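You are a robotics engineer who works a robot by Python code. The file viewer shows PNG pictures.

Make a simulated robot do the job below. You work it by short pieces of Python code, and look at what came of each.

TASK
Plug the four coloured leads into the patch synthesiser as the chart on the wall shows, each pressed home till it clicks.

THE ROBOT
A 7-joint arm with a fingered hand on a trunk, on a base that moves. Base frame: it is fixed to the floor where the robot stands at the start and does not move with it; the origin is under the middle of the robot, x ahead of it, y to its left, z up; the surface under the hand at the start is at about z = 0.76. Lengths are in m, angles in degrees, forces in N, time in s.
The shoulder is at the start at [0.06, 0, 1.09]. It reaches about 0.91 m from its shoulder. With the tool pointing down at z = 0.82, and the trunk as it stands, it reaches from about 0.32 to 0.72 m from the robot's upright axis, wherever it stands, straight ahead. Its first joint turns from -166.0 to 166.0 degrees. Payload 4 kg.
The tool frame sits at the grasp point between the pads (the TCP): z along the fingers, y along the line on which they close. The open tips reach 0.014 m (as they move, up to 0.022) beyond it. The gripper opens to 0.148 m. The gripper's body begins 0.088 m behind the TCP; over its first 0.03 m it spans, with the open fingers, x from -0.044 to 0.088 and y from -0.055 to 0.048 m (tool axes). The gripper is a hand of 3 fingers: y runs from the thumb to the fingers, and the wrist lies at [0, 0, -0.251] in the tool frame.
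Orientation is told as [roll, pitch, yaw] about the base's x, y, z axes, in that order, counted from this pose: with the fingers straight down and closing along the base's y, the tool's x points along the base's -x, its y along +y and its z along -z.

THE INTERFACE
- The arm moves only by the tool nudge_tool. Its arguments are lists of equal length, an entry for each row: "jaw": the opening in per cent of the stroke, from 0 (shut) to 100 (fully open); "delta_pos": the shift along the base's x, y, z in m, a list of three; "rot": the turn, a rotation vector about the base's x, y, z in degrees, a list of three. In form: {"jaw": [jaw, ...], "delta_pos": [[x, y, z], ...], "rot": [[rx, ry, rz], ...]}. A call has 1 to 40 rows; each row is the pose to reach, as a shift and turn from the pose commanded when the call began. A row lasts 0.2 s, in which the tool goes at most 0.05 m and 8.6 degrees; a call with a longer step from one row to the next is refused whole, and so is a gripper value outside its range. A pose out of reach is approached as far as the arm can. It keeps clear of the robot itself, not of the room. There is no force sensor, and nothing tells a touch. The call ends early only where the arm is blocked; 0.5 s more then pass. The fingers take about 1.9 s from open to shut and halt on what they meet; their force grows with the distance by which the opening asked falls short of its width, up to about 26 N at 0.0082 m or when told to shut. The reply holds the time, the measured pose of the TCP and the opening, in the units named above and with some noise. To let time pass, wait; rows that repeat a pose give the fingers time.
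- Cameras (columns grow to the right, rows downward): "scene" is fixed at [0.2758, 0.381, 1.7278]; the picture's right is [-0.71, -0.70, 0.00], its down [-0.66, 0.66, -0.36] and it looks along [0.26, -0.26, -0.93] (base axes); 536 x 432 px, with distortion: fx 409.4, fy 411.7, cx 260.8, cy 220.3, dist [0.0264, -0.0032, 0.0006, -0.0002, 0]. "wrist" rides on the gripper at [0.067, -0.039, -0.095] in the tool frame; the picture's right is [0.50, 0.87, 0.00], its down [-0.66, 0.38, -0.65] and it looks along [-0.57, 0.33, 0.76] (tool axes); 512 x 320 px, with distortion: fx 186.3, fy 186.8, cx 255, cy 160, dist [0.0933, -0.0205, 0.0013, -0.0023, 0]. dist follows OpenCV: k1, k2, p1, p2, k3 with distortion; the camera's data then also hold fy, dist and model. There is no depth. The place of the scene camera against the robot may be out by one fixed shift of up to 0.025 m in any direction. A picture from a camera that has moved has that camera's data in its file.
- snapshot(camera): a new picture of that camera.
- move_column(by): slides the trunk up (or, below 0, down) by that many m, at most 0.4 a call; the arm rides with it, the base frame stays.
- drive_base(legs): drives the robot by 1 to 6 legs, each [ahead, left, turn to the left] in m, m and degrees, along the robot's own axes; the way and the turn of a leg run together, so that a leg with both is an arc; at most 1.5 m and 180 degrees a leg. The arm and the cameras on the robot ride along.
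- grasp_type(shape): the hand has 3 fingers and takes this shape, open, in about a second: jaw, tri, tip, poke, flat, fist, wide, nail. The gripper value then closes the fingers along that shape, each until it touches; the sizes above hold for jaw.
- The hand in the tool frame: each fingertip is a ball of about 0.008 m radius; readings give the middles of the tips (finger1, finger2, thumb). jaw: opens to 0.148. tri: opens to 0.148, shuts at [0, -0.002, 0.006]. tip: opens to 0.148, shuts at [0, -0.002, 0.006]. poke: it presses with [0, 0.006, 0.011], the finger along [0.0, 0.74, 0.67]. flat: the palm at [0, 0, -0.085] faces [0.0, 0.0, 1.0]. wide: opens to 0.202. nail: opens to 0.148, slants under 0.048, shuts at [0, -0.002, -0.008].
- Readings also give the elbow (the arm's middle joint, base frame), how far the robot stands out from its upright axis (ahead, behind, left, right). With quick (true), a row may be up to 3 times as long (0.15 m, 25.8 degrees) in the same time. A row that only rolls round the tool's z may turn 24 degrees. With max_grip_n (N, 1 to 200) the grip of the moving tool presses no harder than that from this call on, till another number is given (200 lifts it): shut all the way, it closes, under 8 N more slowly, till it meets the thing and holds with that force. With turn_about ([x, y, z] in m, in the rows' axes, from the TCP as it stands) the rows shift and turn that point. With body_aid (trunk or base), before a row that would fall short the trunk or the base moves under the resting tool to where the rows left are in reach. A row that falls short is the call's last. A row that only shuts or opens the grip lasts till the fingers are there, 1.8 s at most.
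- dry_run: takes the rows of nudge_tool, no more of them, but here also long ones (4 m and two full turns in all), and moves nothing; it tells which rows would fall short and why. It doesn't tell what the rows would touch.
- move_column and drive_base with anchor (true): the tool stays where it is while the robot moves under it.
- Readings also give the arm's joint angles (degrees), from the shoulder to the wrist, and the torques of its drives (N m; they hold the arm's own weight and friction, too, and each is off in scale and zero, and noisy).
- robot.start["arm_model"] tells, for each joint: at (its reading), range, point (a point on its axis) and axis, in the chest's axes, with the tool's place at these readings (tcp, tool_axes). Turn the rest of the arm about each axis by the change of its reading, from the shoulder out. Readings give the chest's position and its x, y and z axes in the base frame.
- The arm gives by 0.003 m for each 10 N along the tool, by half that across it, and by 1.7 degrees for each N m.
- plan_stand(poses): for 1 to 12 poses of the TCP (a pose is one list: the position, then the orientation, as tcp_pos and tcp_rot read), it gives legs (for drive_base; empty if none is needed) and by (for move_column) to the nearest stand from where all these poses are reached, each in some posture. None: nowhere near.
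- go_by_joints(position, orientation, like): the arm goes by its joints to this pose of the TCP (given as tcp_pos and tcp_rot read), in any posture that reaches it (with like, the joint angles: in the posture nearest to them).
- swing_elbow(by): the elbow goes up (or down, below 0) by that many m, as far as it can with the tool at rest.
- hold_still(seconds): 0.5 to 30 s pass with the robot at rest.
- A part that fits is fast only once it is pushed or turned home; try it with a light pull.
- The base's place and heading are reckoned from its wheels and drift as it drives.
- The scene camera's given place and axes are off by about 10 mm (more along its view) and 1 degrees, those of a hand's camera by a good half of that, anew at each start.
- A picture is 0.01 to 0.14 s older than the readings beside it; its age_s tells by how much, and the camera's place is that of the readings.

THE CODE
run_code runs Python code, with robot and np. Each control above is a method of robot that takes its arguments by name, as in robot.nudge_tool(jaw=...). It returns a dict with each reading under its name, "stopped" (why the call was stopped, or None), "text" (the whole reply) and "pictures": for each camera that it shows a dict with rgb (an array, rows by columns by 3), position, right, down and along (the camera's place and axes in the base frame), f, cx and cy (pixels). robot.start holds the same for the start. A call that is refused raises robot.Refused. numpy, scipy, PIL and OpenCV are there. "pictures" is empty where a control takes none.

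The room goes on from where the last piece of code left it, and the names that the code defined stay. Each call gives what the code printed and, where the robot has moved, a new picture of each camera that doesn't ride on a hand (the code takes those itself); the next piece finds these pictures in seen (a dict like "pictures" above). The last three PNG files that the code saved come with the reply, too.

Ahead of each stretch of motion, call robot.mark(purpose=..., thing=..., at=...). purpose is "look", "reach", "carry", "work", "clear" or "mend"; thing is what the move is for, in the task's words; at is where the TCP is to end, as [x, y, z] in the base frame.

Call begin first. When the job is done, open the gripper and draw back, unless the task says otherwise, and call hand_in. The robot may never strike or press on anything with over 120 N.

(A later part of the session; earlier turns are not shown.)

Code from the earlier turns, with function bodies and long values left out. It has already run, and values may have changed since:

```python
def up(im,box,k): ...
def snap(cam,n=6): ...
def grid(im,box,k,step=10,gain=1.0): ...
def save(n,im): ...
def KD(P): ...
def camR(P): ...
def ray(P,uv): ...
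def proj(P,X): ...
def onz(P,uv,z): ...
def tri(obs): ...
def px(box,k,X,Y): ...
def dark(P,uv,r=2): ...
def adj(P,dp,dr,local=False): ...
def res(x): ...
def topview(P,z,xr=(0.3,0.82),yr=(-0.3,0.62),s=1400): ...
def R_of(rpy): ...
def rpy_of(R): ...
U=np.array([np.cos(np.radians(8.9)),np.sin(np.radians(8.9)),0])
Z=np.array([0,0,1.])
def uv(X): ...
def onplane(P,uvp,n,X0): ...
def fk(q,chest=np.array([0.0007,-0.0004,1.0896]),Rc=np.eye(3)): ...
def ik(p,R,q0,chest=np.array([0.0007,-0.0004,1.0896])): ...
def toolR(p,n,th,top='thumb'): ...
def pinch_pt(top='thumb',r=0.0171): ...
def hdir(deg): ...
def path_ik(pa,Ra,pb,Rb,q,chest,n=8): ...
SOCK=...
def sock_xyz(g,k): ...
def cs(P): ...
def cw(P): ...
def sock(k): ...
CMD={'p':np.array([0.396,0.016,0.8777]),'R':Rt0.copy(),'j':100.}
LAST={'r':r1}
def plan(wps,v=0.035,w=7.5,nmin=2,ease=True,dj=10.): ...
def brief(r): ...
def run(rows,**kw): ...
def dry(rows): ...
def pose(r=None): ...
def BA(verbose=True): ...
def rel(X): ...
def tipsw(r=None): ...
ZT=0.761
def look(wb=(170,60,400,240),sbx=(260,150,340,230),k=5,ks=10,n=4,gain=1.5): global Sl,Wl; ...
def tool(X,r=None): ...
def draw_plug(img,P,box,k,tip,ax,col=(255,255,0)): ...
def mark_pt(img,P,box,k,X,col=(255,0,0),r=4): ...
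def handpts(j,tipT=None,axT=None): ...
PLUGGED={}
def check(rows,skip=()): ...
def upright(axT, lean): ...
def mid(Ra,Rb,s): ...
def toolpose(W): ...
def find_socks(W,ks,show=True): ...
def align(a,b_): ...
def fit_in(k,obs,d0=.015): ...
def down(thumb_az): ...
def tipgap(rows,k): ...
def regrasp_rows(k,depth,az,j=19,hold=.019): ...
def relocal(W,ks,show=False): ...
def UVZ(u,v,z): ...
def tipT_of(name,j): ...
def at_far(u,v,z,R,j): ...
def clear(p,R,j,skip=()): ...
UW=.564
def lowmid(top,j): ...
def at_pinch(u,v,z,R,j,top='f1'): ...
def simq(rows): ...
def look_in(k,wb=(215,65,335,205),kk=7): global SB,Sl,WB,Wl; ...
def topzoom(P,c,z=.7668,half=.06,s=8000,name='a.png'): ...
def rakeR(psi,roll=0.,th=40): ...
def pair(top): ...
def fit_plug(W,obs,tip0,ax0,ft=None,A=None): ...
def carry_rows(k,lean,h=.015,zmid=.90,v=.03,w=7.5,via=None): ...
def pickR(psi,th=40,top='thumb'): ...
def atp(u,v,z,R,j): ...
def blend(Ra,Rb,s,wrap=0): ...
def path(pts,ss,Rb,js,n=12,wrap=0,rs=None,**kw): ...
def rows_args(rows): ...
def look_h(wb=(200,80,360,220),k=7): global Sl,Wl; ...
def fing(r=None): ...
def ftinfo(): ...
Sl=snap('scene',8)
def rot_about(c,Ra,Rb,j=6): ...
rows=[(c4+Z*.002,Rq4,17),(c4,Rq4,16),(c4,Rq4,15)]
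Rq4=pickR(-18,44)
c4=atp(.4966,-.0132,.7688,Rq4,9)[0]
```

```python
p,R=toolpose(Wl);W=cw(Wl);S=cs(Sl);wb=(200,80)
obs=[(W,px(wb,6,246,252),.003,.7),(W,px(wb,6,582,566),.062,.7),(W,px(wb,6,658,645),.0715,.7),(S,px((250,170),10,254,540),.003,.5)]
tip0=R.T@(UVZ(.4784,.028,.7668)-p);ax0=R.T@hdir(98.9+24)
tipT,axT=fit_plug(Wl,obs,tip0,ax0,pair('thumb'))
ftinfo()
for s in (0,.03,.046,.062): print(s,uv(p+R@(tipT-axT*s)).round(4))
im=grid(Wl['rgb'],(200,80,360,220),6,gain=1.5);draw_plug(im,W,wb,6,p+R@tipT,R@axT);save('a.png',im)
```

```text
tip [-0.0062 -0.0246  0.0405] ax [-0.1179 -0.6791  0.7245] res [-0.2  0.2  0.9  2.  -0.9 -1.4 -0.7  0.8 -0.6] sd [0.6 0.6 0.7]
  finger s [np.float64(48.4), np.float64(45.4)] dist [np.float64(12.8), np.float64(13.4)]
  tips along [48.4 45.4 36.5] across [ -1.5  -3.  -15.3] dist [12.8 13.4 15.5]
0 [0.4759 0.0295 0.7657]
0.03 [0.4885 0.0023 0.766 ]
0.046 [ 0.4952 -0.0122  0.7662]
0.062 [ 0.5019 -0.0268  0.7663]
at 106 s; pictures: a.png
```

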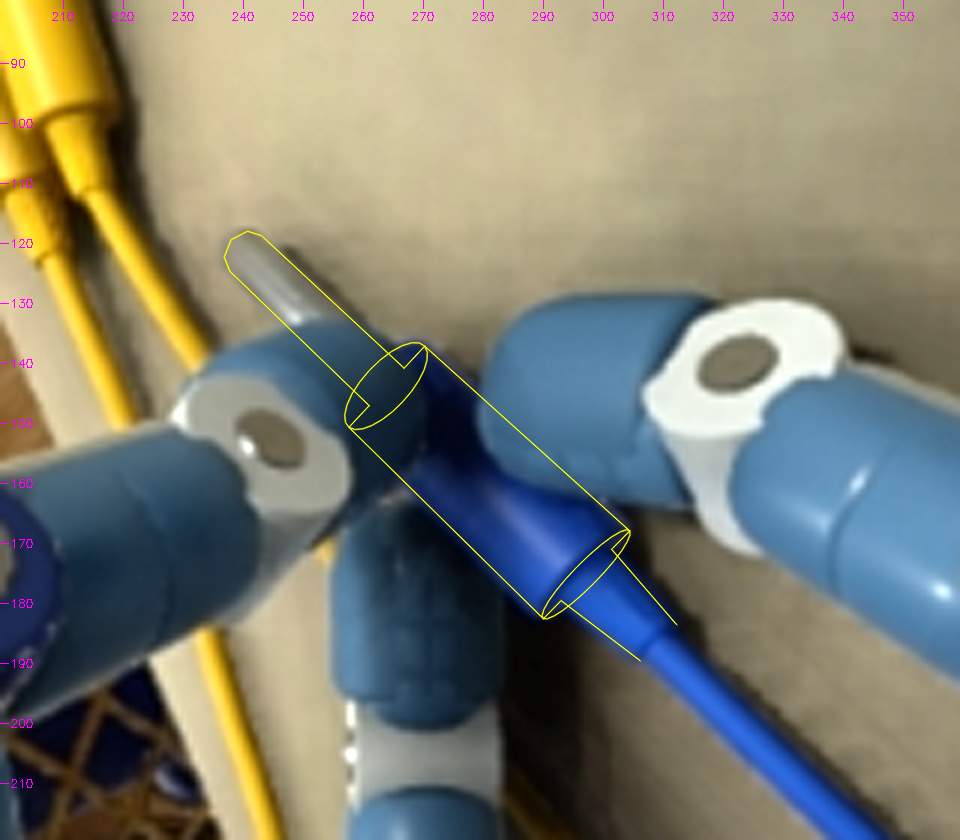

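```python
c5=c4-Z*.0045
robot.mark(purpose='reach',thing='second plug of the blue lead',at=[float(x) for x in c5])
r=run([(c4-Z*.0025,Rq4,9),(c5,Rq4,9),(c5,Rq4,9)],max_grip_n=4)
fing();print([uv(t).round(4) for t in tipsw()])
look(wb=(200,80,360,220),sbx=(250,170,320,240),k=6,ks=10)
```

```text
t 106.4 stop None tcp [0.4919 0.0645 0.7744] err mm [-0.2 -0.3  1. ] rot err [0.2 0.2 0.1] w 0.0161
  tips [[0.012, 0.0042, 0.0042], [-0.0135, 0.0047, 0.0043], [-0.0004, -0.0126, 0.0032]] 
  q [-11.7, 50.8, -33.8, 88.7, 54.2, 93.1, 22.3] tq [-0.38, -14.47, -2.73, -3.49, 0.02, -0.17, -0.08] elbow [0.338, 0.0381, 1.1286] chest [-0.0013, -0.0003, 0.9395]
t 106.4 w 0.0161 r [12.7 14.3 12.6] z [4.2 4.3 3.2] y [4.2 4.7]
[array([ 0.5073, -0.0085,  0.7684]), array([ 0.4832, -0.0167,  0.7681]), array([ 0.4922, -0.002 ,  0.7813])]
at 106 s; pictures: scene, a.png, b.png
```

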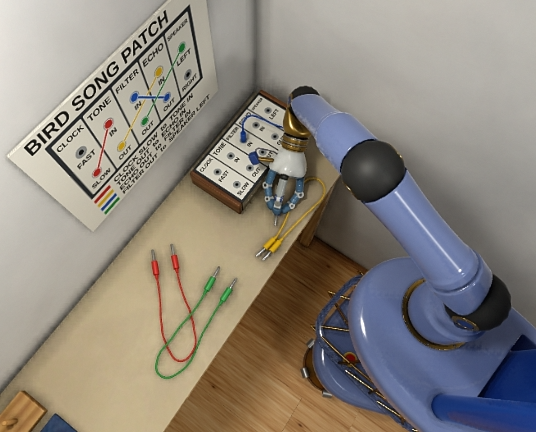

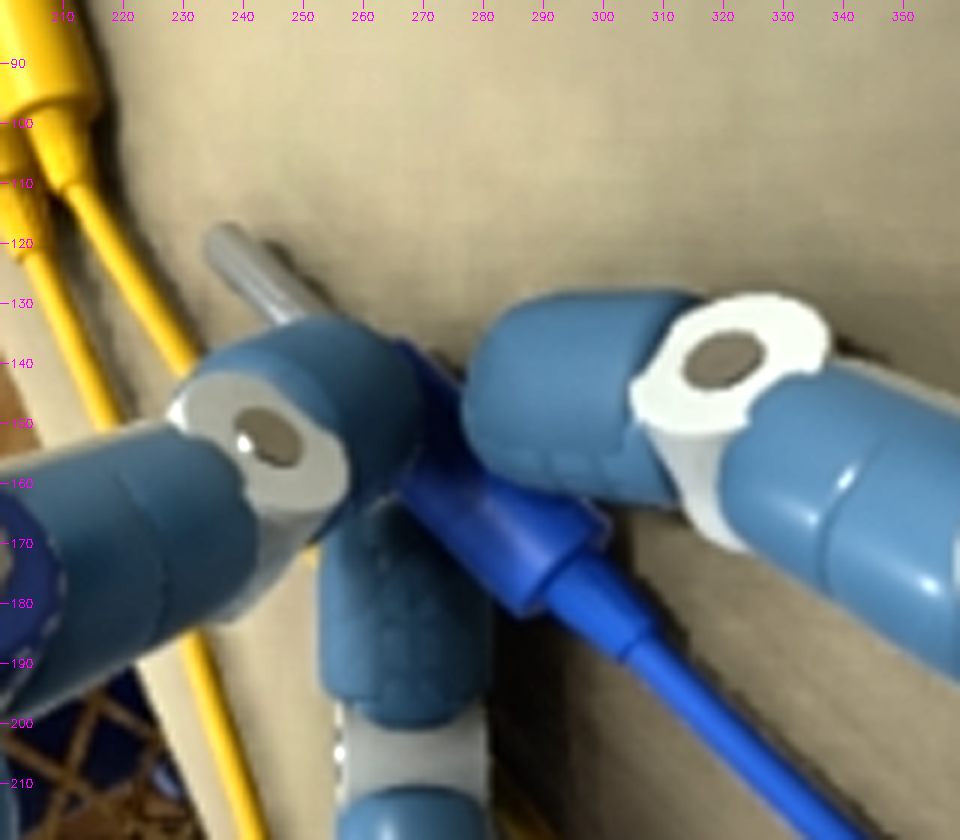

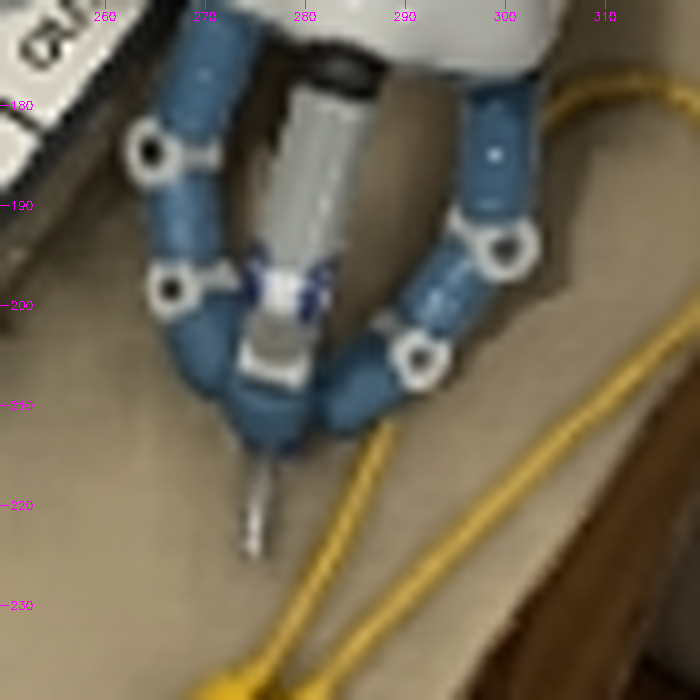

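```python
p,R=toolpose(Wl);W=cw(Wl);S=cs(Sl);wb=(200,80)
obs=[(W,px(wb,6,229,247),.003,.7),(W,px(wb,6,566,567),.062,.7),(W,px(wb,6,643,648),.0715,.7),(S,px((250,170),10,254,540),.003,.5)]
tipT,axT=fit_plug(Wl,obs,tipT,axT,pair('thumb'))
ftinfo()
for s in (0,.03,.046,.062): print(s,uv(p+R@(tipT-axT*s)).round(4))
im=grid(Wl['rgb'],(200,80,360,220),6,gain=1.5);draw_plug(im,W,wb,6,p+R@tipT,R@axT);save('a.png',im)
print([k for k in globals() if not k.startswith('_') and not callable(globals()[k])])
for th in (44,40,36,32):
    Rx=pickR(-18,th);pm=np.mean(pair('thumb'),0);cx=(c5+Rq4@pm)-Rx@pm;check([(cx,Rx,9)])
```

```text
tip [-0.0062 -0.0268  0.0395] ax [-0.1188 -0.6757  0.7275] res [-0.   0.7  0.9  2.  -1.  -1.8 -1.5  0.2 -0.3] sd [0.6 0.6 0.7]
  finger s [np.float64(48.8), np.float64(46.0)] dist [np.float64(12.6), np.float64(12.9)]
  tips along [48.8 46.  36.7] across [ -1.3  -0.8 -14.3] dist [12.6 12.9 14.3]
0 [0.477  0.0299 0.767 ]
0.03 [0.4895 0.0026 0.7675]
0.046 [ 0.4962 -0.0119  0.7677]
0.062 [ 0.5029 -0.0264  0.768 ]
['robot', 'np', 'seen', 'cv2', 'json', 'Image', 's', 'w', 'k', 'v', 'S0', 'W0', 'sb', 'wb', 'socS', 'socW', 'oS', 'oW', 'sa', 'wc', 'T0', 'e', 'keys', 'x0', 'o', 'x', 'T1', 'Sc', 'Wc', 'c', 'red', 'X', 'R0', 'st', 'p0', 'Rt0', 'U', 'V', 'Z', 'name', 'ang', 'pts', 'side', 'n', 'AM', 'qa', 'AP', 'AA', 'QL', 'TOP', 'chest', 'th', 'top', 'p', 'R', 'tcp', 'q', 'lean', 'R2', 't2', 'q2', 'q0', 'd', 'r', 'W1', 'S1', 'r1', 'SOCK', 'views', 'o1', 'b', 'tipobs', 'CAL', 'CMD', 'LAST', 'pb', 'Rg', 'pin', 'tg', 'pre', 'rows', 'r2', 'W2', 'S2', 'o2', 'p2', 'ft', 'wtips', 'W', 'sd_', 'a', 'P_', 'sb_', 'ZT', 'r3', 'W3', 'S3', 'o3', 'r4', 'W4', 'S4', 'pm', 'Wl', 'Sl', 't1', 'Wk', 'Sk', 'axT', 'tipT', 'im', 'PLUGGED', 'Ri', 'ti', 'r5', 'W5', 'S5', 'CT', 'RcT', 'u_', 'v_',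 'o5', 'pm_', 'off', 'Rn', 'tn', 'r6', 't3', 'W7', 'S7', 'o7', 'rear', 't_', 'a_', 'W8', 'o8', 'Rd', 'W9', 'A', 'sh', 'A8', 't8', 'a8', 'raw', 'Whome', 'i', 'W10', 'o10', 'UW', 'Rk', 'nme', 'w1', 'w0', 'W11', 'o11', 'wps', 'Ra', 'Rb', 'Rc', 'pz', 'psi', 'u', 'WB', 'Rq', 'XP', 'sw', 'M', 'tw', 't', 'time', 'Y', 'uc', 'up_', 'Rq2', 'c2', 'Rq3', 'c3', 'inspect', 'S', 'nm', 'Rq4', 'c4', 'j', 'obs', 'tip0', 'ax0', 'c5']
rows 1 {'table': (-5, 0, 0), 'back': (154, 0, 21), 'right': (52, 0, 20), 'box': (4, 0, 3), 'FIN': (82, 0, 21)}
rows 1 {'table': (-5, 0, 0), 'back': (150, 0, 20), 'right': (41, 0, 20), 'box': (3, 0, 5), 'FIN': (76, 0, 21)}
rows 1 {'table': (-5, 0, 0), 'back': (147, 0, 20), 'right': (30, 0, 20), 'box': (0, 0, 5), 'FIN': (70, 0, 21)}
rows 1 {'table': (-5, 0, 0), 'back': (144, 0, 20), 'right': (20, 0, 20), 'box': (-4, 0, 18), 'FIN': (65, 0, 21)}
at 106 s; pictures: a.png
```

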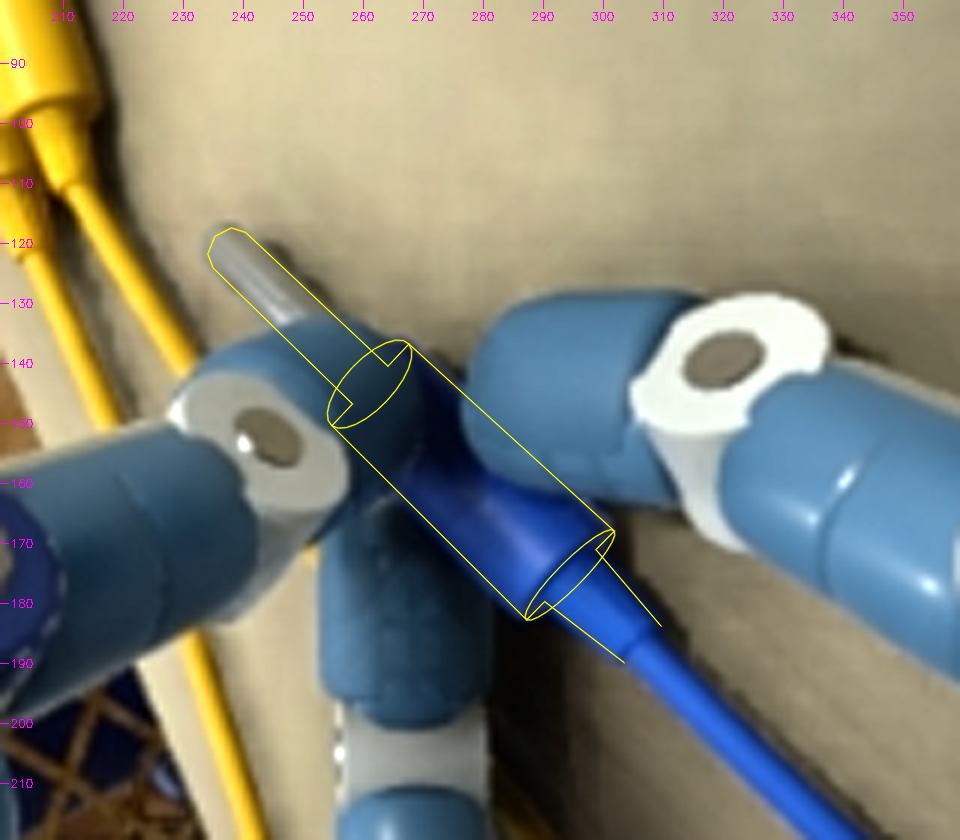

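```python
Rq5=pickR(-18,41);pm=np.mean(pair('thumb'),0);c6=(c5+Rq4@pm)-Rq5@pm-Z*.002
r=run([(c6,Rq5,9),(c6,Rq5,9)],max_grip_n=4)
fing();print([uv(t).round(4) for t in tipsw()])
look(wb=(200,80,360,220),sbx=(250,170,320,240),k=6,ks=10)
```

```text
t 107.2 stop None tcp [0.4909 0.0632 0.7742] err mm [-1.4 -1.3  2.8] rot err [0.2 0.3 0.2] w 0.0159
  tips [[0.012, 0.0026, 0.0044], [-0.0136, 0.0037, 0.0047], [0.0001, -0.0123, 0.0046]] 
  q [-9.8, 52.5, -32.6, 86.8, 54.8, 95.7, 22.1] tq [-0.68, -14.11, -1.99, -3.14, 0.08, -0.18, -0.1] elbow [0.3449, 0.0274, 1.1186] chest [-0.0012, -0.0004, 0.9393]
t 107.2 w 0.0159 r [12.3 14.1 12.3] z [4.4 4.7 4.6] y [2.6 3.7]
[array([ 0.5056, -0.0082,  0.7693]), array([ 0.4815, -0.0167,  0.7684]), array([ 0.4913, -0.0025,  0.7805])]
at 107 s; pictures: scene, a.png, b.png
```

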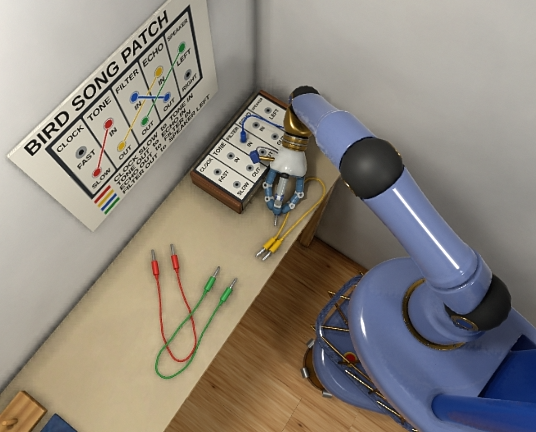

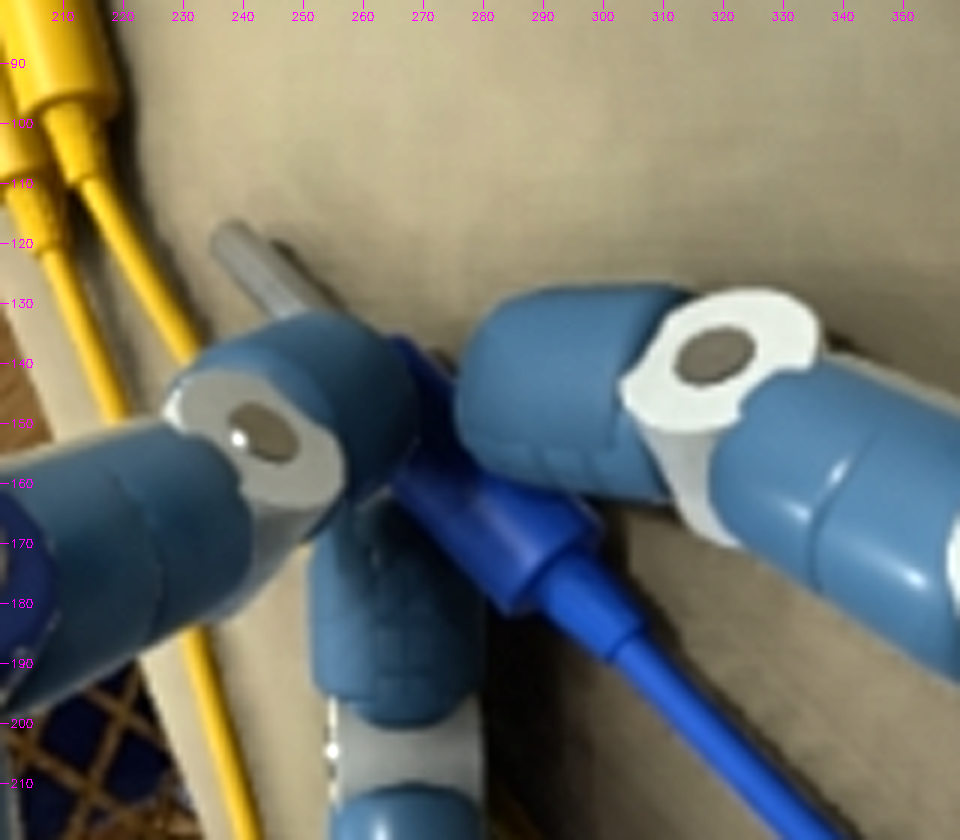

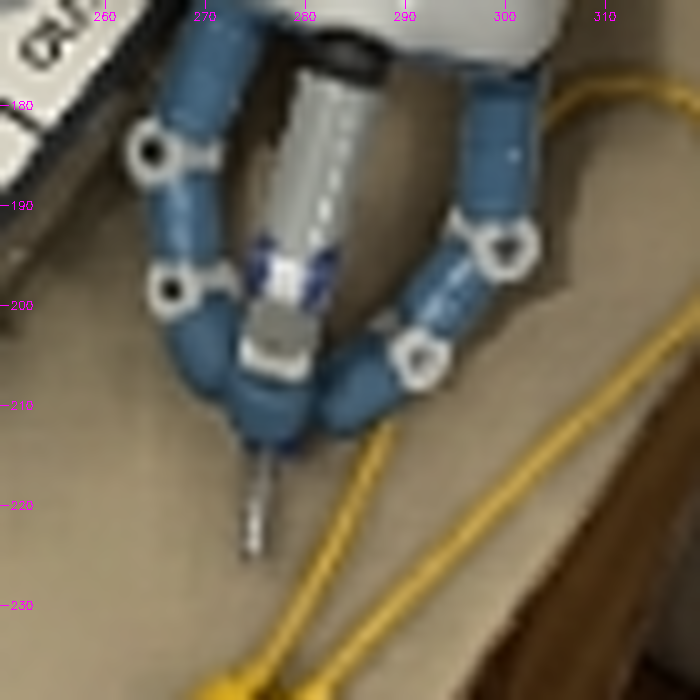

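```python
p,R=toolpose(Wl);W=cw(Wl);S=cs(Sl);wb=(200,80)
obs=[(W,px(wb,6,231,243),.003,.7),(W,px(wb,6,556,562),.062,.7),(W,px(wb,6,632,643),.0715,.7),(S,px((250,170),10,254,540),.003,.5)]
tipT,axT=fit_plug(Wl,obs,tipT,axT,pair('thumb'));ftinfo()
for s in (0,.03,.046,.062): print(s,uv(p+R@(tipT-axT*s)).round(4))
for lean in (110,130,150,170,186):
    rows=carry_rows('EOUT',lean,zmid=.86)
    print('lean',lean);check(rows[3:]);
    try: print(simq(rows))
    except Exception as e: print(e)
```

```text
tip [-0.0059 -0.0269  0.0405] ax [-0.1152 -0.6556  0.7463] res [-0.3  0.1  1.1  2.1 -0.9 -1.4 -0.4  1.1 -0.6] sd [0.6 0.6 0.7]
  finger s [np.float64(48.3), np.float64(45.9)] dist [np.float64(12.5), np.float64(13.1)]
  tips along [48.3 45.9 37. ] across [ -1.7  -0.7 -12.8] dist [12.5 13.1 12.9]
0 [0.4753 0.0299 0.7666]
0.03 [0.4879 0.0026 0.7663]
0.046 [ 0.4946 -0.0119  0.7662]
0.062 [ 0.5012 -0.0264  0.766 ]
lean 110
rows 11 {'table': (55, 0, 0), 'back': (71, 10, 21), 'right': (91, 0, 20), 'box': (20, 0, 1), 'FIN': (47, 10, 14)}
[-19.  34.  -9.  88. -43.  60. 114.]
lean 130
rows 11 {'table': (54, 0, 6), 'back': (107, 8, 3), 'right': (89, 0, 20), 'box': (20, 0, 1), 'FIN': (54, 10, 1)}
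[-18.  25. -10. 102. -50.  42. 105.]
lean 150
rows 11 {'table': (54, 0, 6), 'back': (116, 8, 3), 'right': (85, 0, 20), 'box': (21, 0, 1), 'FIN': (55, 10, 1)}
[-17.  19. -15. 112. -53.  22.  89.]
lean 170
rows 12 {'table': (49, 0, 6), 'back': (127, 8, 3), 'right': (76, 0, 20), 'box': (20, 0, 1), 'FIN': (55, 11, 0)}
[ -7.  16. -12. 117. -11.   7.  27.]
lean 186
rows 13 {'table': (45, 0, 6), 'back': (133, 11, 0), 'right': (69, 0, 20), 'box': (18, 0, 1), 'FIN': (56, 12, 0)}
[ 23.  16.  14. 116.  42.  11. -46.]
at 107 s; pictures: none, as the robot has not moved
```

```python
def plugcheck(rows):
    s=uv(sock('SLOW'));lo=np.array([UW,s[1]-.262,.75]);hi=np.array([s[0]+.118,s[1]+.043,s[2]+.0005]);out=[]
    for p,R,j in rows:
        X=uv(np.array([p+R@(tipT-axT*a) for a in (0,.015,.03,.046,.062)]));rad=np.array([.003,.003,.0065,.0065,.0065])
        d=np.minimum(np.linalg.norm(np.maximum(0,np.maximum(lo-X,X-hi)),axis=1),X[:,2]-ZT)-rad
        for k in PLUGGED:
            c=uv(sock(k));d=np.minimum(d,np.linalg.norm(np.c_[X[:,:2]-c[:2],np.maximum(0,X[:,2]-c[2]-.045)],axis=1)-rad-.0065)
        out.append(round(d.min()*1000))
    print('plug clearance',out)
def cmask(rgb,col):
    r,g,b=[rgb[...,i].astype(float) for i in range(3)]
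    return {'blue':(b>1.9*g)&(b>45),'yellow':(r>2.2*b)&(g>1.7*b)&(r>70),'green':(g>1.5*r)&(g>1.15*b)&(g>35),'red':(r>2.2*g)&(r>2.2*b)&(r>45)}[col]
def blob(P,col,box=(255,130,305,185)):
    m=cmask(P['rgb'],col)[box[1]:box[3],box[0]:box[2]];y,x=np.nonzero(m)
    return (len(x),round(x.mean()+box[0],1),round(y.mean()+box[1],1)) if len(x) else (0,0,0)
b0=blob(Wl,'blue');print(b0)
Ri=upright(axT,130);ti=sock('EOUT')+Z*.015-Ri@tipT
l1=c6+Z*.030
save0=dict(CMD);CMD['p']=l1
rows2=path([l1*.75+ti*.25+Z*.045,ti+Z*.014-U*.012,ti],[.35,.8,1],Ri,[9,9,9],rs=[.25,.88,1],v=.03,w=7.5)
check(rows2);plugcheck(rows2);print(simq(rows2))
CMD.update(save0)
```

```text
(509, np.float64(286.9), np.float64(171.3))
rows 14 {'table': (33, 0, 6), 'back': (109, 13, 3), 'right': (49, 0, 20), 'box': (4, 0, 3), 'FIN': (54, 13, 1)}
plug clearance [37, 49, 51, 54, 50, 44, 36, 29, 25, 25, 25, 25, 17, 12]
[-18.  25. -10. 102. -50.  42. 105.]
at 107 s; pictures: none, as the robot has not moved
```

```python
robot.mark(purpose='carry',thing='second plug of the blue lead, to ECHO OUT',at=[float(x) for x in ti])
l1=c6+Z*.032-U*.003
r=run([(c6+Z*.005,Rq5,9),(c6+Z*.012,Rq5,9),(c6+Z*.022-U*.0015,Rq5,9),(l1,Rq5,9)],max_grip_n=4)
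fing();Wa=snap('wrist',1);b1_=blob(Wa,'blue');print(b0,b1_)
save('c.png',grid(Wa['rgb'],(200,80,360,220),6,gain=1.5))
ft=np.array(r['fingertips']);sep=np.linalg.norm(ft[0]-ft[1]);print('sep',sep)
if sep>.0245 and b1_[0]>300 and np.hypot(b1_[1]-b0[1],b1_[2]-b0[2])<7:
    rows2=path([l1*.75+ti*.25+Z*.045,ti+Z*.014-U*.012,ti],[.35,.8,1],Ri,[9,9,9],rs=[.25,.88,1],v=.03,w=7.5)
    r=run(rows2);fing();look_in('EOUT')
```

```text
t 108.4 stop None tcp [0.4888 0.0646 0.8033] err mm [-0.5  0.6 -0.1] rot err [ 0.   0.1 -0. ] w 0.0118
  tips [[0.0141, 0.0075, 0.0057], [-0.0145, 0.0088, 0.0074], [0.0004, -0.0143, 0.0057]] 
  q [-10.3, 48.7, -33.1, 88.0, 53.5, 97.1, 23.8] tq [-0.19, -17.22, -3.25, -3.95, 0.38, 0.69, -0.06] elbow [0.3329, 0.0313, 1.1392] chest [-0.0011, -0.0003, 0.9393]
t 108.4 w 0.0118 r [16.  17.  14.3] z [5.7 7.4 5.7] y [7.5 8.8]
(509, np.float64(286.9), np.float64(171.3)) (682, np.float64(285.7), np.float64(160.3))
sep 0.028679958158965298
at 109 s; pictures: scene, c.png
```

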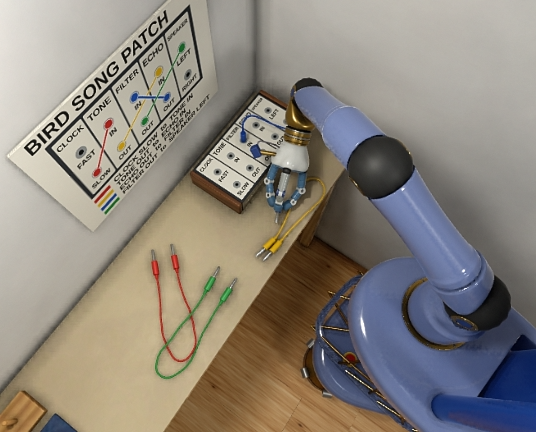

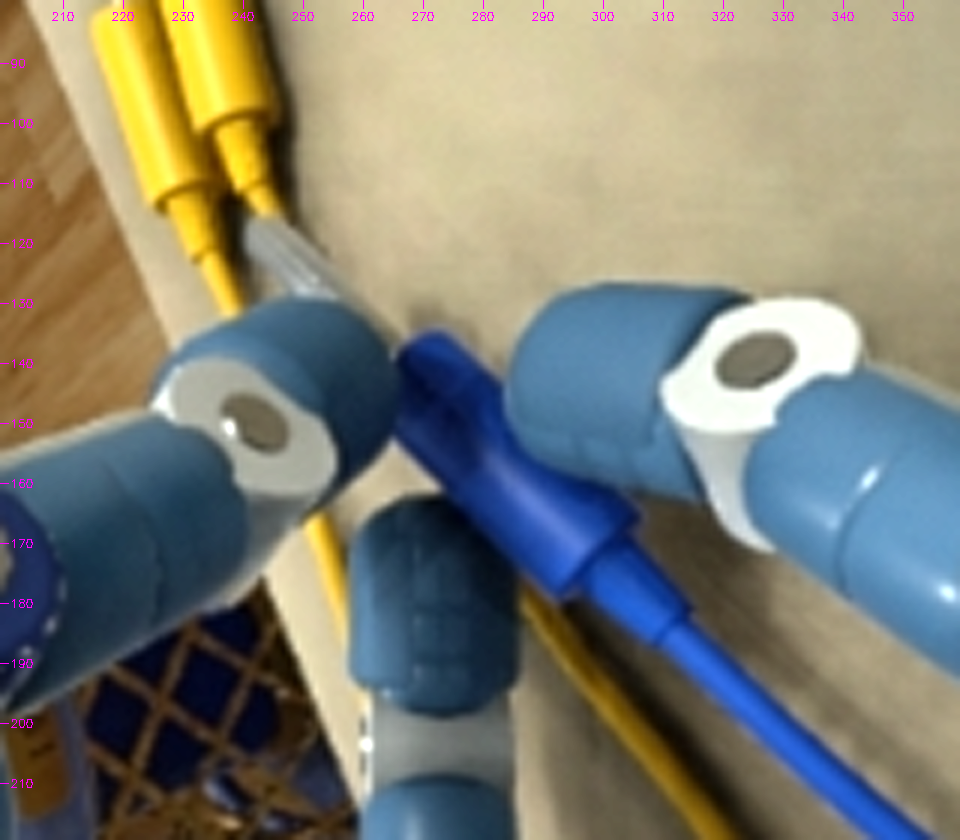

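```python
Wb=snap('wrist',1);b2_=blob(Wb,'blue');print(b1_,b2_)
W=cw(Wa);wb=(200,80)
obs=[(W,px(wb,6,262,228),.003,1.),(W,px(wb,6,596,553),.062,.7),(W,px(wb,6,672,625),.0715,.7),(W,px(wb,6,432,372),.03,1.5)]
tipT,axT=fit_plug(Wa,obs,tipT,axT,pair('thumb'));ftinfo()
if b2_[0]>400 and np.hypot(b1_[1]-b2_[1],b1_[2]-b2_[2])<3:
    Ri=upright(axT,130);ti=sock('EOUT')+Z*.015-Ri@tipT
    rows2=path([l1*.75+ti*.25+Z*.045,ti+Z*.014-U*.012,ti],[.35,.8,1],Ri,[9,9,9],rs=[.25,.88,1],v=.03,w=7.5)
    r=run(rows2);fing();look_in('EOUT');print(blob(Wl,'blue'))
else: save('a.png',grid(Wb['rgb'],(200,80,360,220),6,gain=1.5))
```

```text
(682, np.float64(285.7), np.float64(160.3)) (641, np.float64(286.2), np.float64(160.9))
tip [-0.003  -0.0234  0.0432] ax [-0.0645 -0.713   0.6982] res [ 0.8  0.1  1.6  1.1 -1.  -0.9 -2.6 -0.5 -0.1] sd [0.9 1.  1.1]
  finger s [np.float64(49.3), np.float64(47.2)] dist [np.float64(14.8), np.float64(14.9)]
  tips along [49.3 47.2 32.9] across [ -5.2  -3.1 -20.4] dist [14.8 14.9 20.5]
t 112.6 stop None tcp [ 0.6071 -0.0429  0.8756] err mm [-1.7  1.  -1.3] rot err [-0.1 -0.2  0.1] w 0.0119
  tips [[0.0117, 0.0074, 0.0056], [-0.0113, 0.0068, 0.0061], [0.0004, -0.0143, 0.0057]] 
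  q [-62.8, 47.6, -72.5, 106.0, 14.4, 27.5, 53.6] tq [-0.32, -11.76, -6.98, -4.76, -0.24, -0.49, -0.03] elbow [0.2102, 0.2094, 1.1582] chest [0.0002, -0.0014, 0.9402]
t 112.6 w 0.0119 r [13.8 13.2 14.3] z [5.6 6.1 5.7] y [7.4 6.8]
axis [ 0.0012  0.0005 -1.    ] tip-sock mm [-0.8 -0.2 13.7] pic-cmd [-0.9 -0.3 -1.3]
(33, np.float64(265.1), np.float64(131.9))
at 113 s; pictures: scene, a.png, b.png
```

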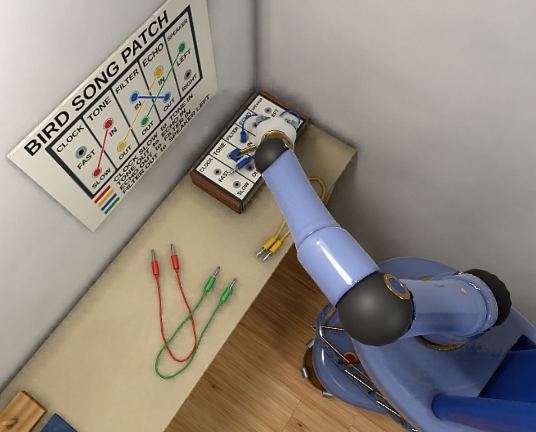

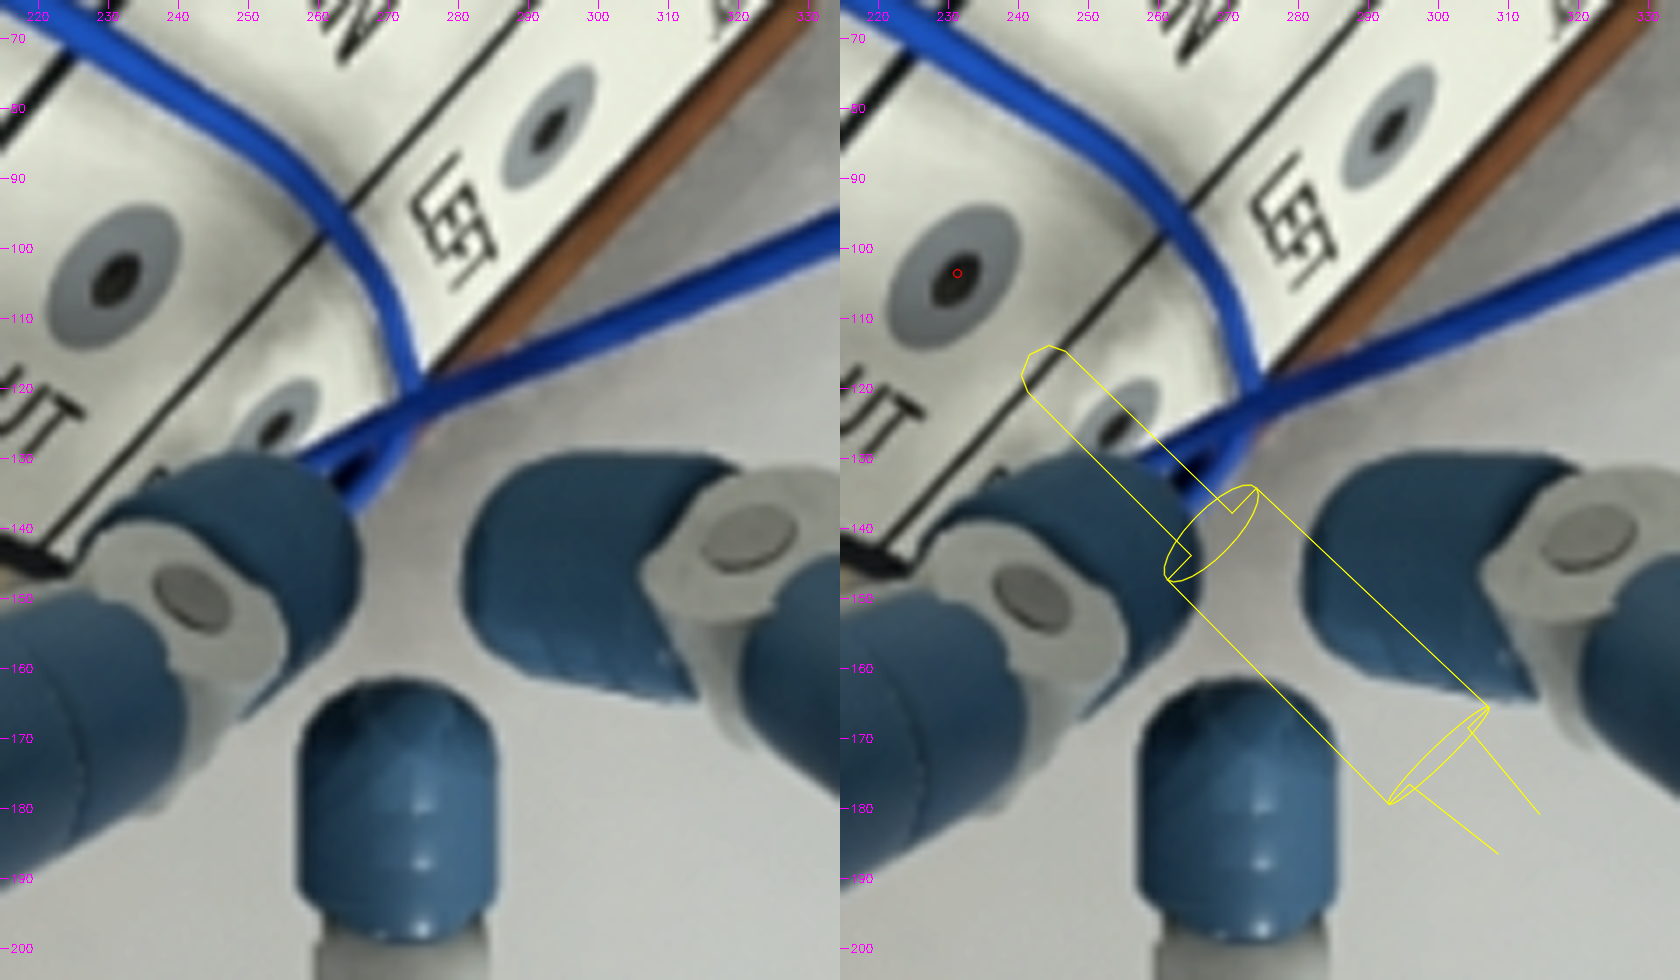

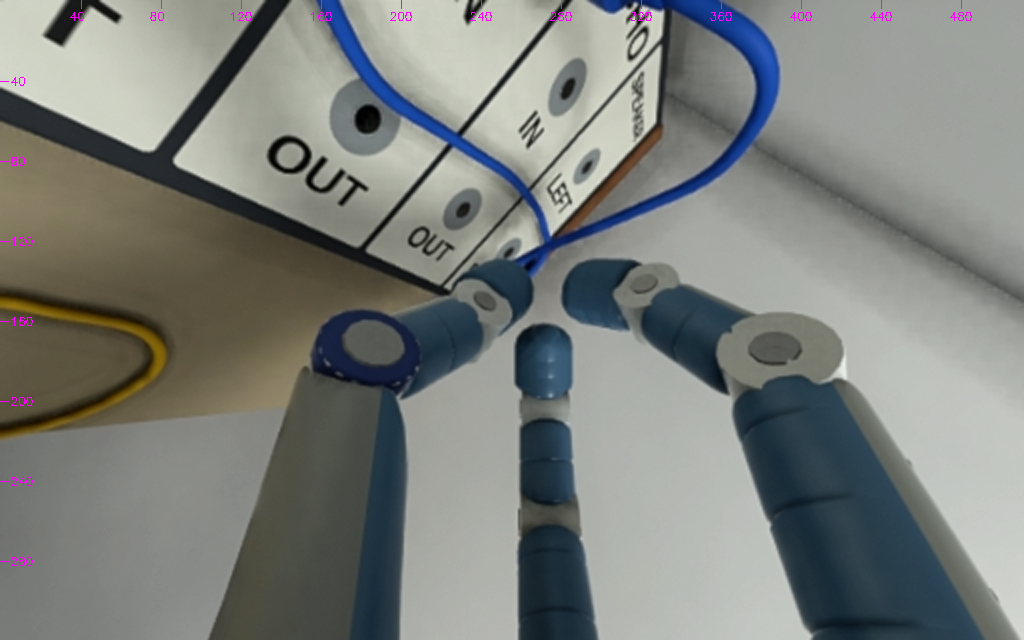

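```python
Sl=snap('scene',8)
save('a.png',grid(Sl['rgb'],(180,80,340,240),6,step=10))
```

```text
at 113 s; pictures: a.png
```

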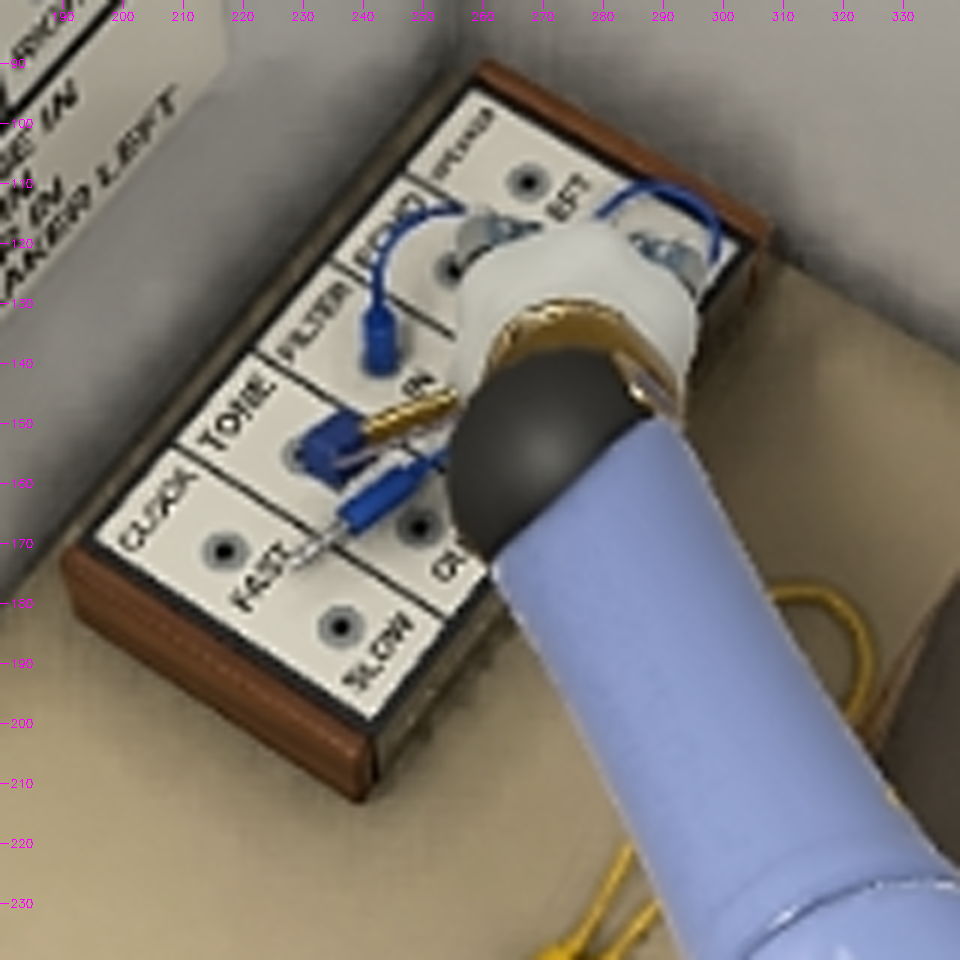

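```python
S=cs(Sl);ZP=.8149
P3=[onz(S,px((180,80),6,X,Y),ZP+.0065)[0] for X,Y in [(297,560),(350,518),(412,475),(445,457)]]
print([uv(x).round(4) for x in P3]);d=P3[0]-P3[2];print(np.degrees(np.arctan2(d[1],d[0])),np.linalg.norm(d))
for k in SOCK: print(k,uv(sock(k)).round(4))
print(LAST['r']['joint angles'])
print(robot.start['text'][:3000])
```

```text
[array([0.631 , 0.0007, 0.8214]), array([ 0.6248, -0.0268,  0.8214]), array([ 0.6157, -0.0573,  0.8214]), array([ 0.6096, -0.0718,  0.8214])]
84.16748210511597 0.05999042071123193
FAST [0.6593 0.0119 0.8149]
SLOW [0.6013 0.0119 0.8149]
TIN [ 0.6594 -0.0422  0.8149]
TOUT [ 0.6014 -0.0422  0.8149]
FIN [ 0.6594 -0.0963  0.8149]
FOUT [ 0.6014 -0.0963  0.8149]
EIN [ 0.6595 -0.1503  0.8149]
EOUT [ 0.6015 -0.1504  0.8149]
LEFT [ 0.6595 -0.2044  0.8149]
RIGHT [ 0.6015 -0.2045  0.8149]
[-62.8, 47.6, -72.5, 106.0, 14.4, 27.5, 53.6]
time_s: 0.0
tcp_pos: [0.3964, 0.0156, 1.028]
tcp_rot: [0.1, 0.0, 0.1]
width: 0.1481
shape: jaw
fingertips: [[0.0709, 0.0413, 0.0055], [-0.0706, 0.0409, 0.0058], [0.0003, -0.0819, 0.0059]]
joint angles: [-7.0, 1.6, -4.3, 121.8, 0.1, 56.7, -87.4]
joint torques: [0.13, -7.87, -0.35, -5.74, -0.04, 0.0, -0.07]
elbow: [0.1063, 0.0006, 1.4262]
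trunk travel left (down, up): [-0.525, 0.065]
robot x, y, heading: [-0.0035, 0.0006, 0.0]
stands out: [0.478, 0.285, 0.335, 0.261]
chest position: [0.0007, -0.0004, 1.0896]
chest axes: [[1.0, 0.0, 0.0], [0.0, 1.0, -0.0001], [0.0, 0.0001, 1.0]]
at 113 s; pictures: none, as the robot has not moved
```

```python
Rn=toolR(hdir(84.2),Z,62);hm=(P3[1]+P3[2])/2
pre=hm+Z*.105-hdir(84.2)*.012
rows=path([CMD['p']*.6+pre*.4+Z*.025,pre],[.4,1],Rn,[9,9],v=.03,w=7.5)
check(rows);check([(pre,Rn,100)]);print(simq(rows))
robot.mark(purpose='mend',thing='second plug of the blue lead, fallen on the panel',at=[float(x) for x in pre])
r=run(rows,max_grip_n=5)
r=robot.grasp_type(shape='nail');LAST['r']=r;print(r['text']);CMD['j']=100.
Wl=snap('wrist',3);save('a.png',grid(Wl['rgb'],(0,0,512,320),2,step=40,gain=1.2))
```

```text
rows 13 {'table': (99, 0, 12), 'back': (48, 12, 21), 'right': (68, 12, 20), 'box': (45, 0, 12), 'FIN': (53, 0, 1)}
rows 1 {'table': (133, 0, 0), 'back': (48, 0, 21), 'right': (68, 0, 20), 'box': (78, 0, 0), 'FIN': (32, 0, 0)}
[ 7. 36. -1. 68. 29. 79. 81.]
t 115.6 stop None tcp [0.6176 0.0415 0.9264] err mm [-0.5 -1.  -0. ] rot err [-0.2  0.1 -0.1] w 0.0119
  tips [[0.0117, 0.0074, 0.0056], [-0.0113, 0.0068, 0.0061], [0.0004, -0.0143, 0.0057]] 
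  q [-16.1, 42.4, -43.9, 67.6, 54.5, 90.0, 69.2] tq [0.32, -16.51, -3.2, -5.87, 0.59, 0.2, -0.13] elbow [0.303, 0.0427, 1.1718] chest [0.0003, -0.0014, 0.9402]
time_s: 116.5
tcp_pos: [0.6176, 0.0415, 0.9262]
tcp_rot: [-27.8, -0.1, 174.2]
width: 0.1402
shape: nail
fingertips: [[0.0681, 0.0395, 0.0068], [-0.0677, 0.0402, 0.0069], [-0.0001, -0.0796, 0.0072]]
joint angles: [-16.1, 42.4, -43.9, 67.6, 54.6, 90.0, 69.1]
joint torques: [-0.02, -16.81, -3.66, -5.56, 0.5, 0.14, -0.09]
elbow: [0.303, 0.0427, 1.1718]
trunk travel left (down, up): [-0.375, 0.215]
robot x, y, heading: [-0.0035, 0.0006, 0.0]
stands out: [0.709, 0.285, 0.335, 0.261]
chest position: [0.0003, -0.0013, 0.9402]
chest axes: [[1.0, 0.0, -0.0001], [0.0, 1.0, -0.0001], [0.0001, 0.0001, 1.0]]
at 117 s; pictures: scene, a.png
```

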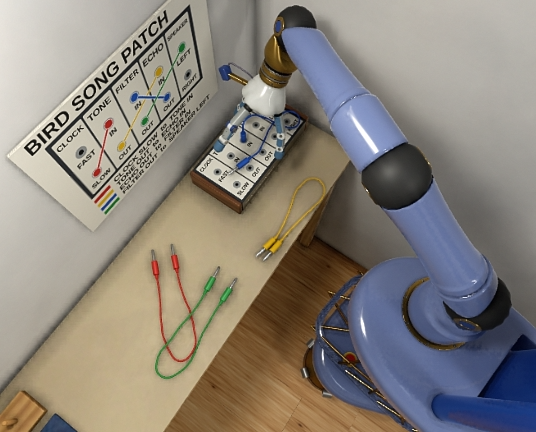

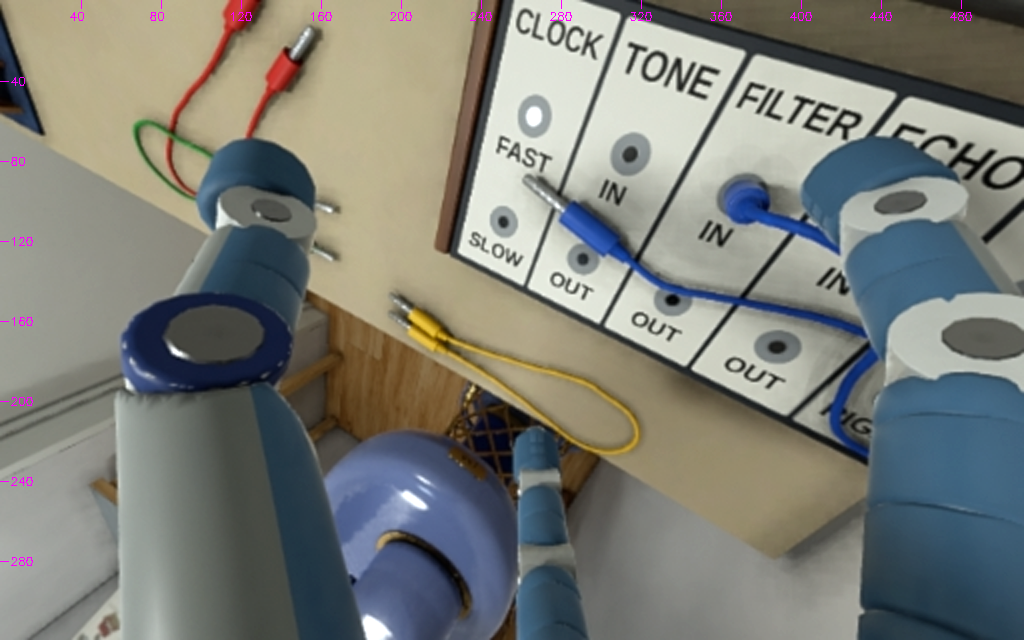

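```python
Wpre=Wl
w1=hm+Z*.075-hdir(84.2)*.008
rows=plan([(w1,Rn,22)],v=.02,dj=12.)
robot.mark(purpose='reach',thing='second plug of the blue lead',at=[float(x) for x in hm+Z*.008])
r=run(rows);fing()
look(wb=(190,70,390,230),sbx=(210,100,310,200),k=5,ks=9)
save('c.png',grid(Wl['rgb'],(0,0,512,320),2,step=40,gain=1.2))
```

```text
t 118.7 stop None tcp [0.6191 0.0471 0.8967] err mm [0.6 0.6 0.3] rot err [-0.2  0.1  0. ] w 0.0489
  tips [[0.0226, 0.0137, -0.0083], [-0.0244, 0.0139, -0.0076], [-0.0005, -0.0345, -0.004]] 
  q [-17.7, 44.0, -44.7, 71.3, 56.3, 86.8, 66.3] tq [-0.13, -16.58, -3.57, -5.21, 0.55, 0.08, -0.07] elbow [0.3084, 0.0545, 1.167] chest [-0.0, 0.0008, 0.9404]
t 118.7 w 0.0489 r [26.4 28.1 34.5] z [-8.3 -7.6 -4. ] y [13.7 13.9]
at 119 s; pictures: scene, a.png, b.png, c.png
```

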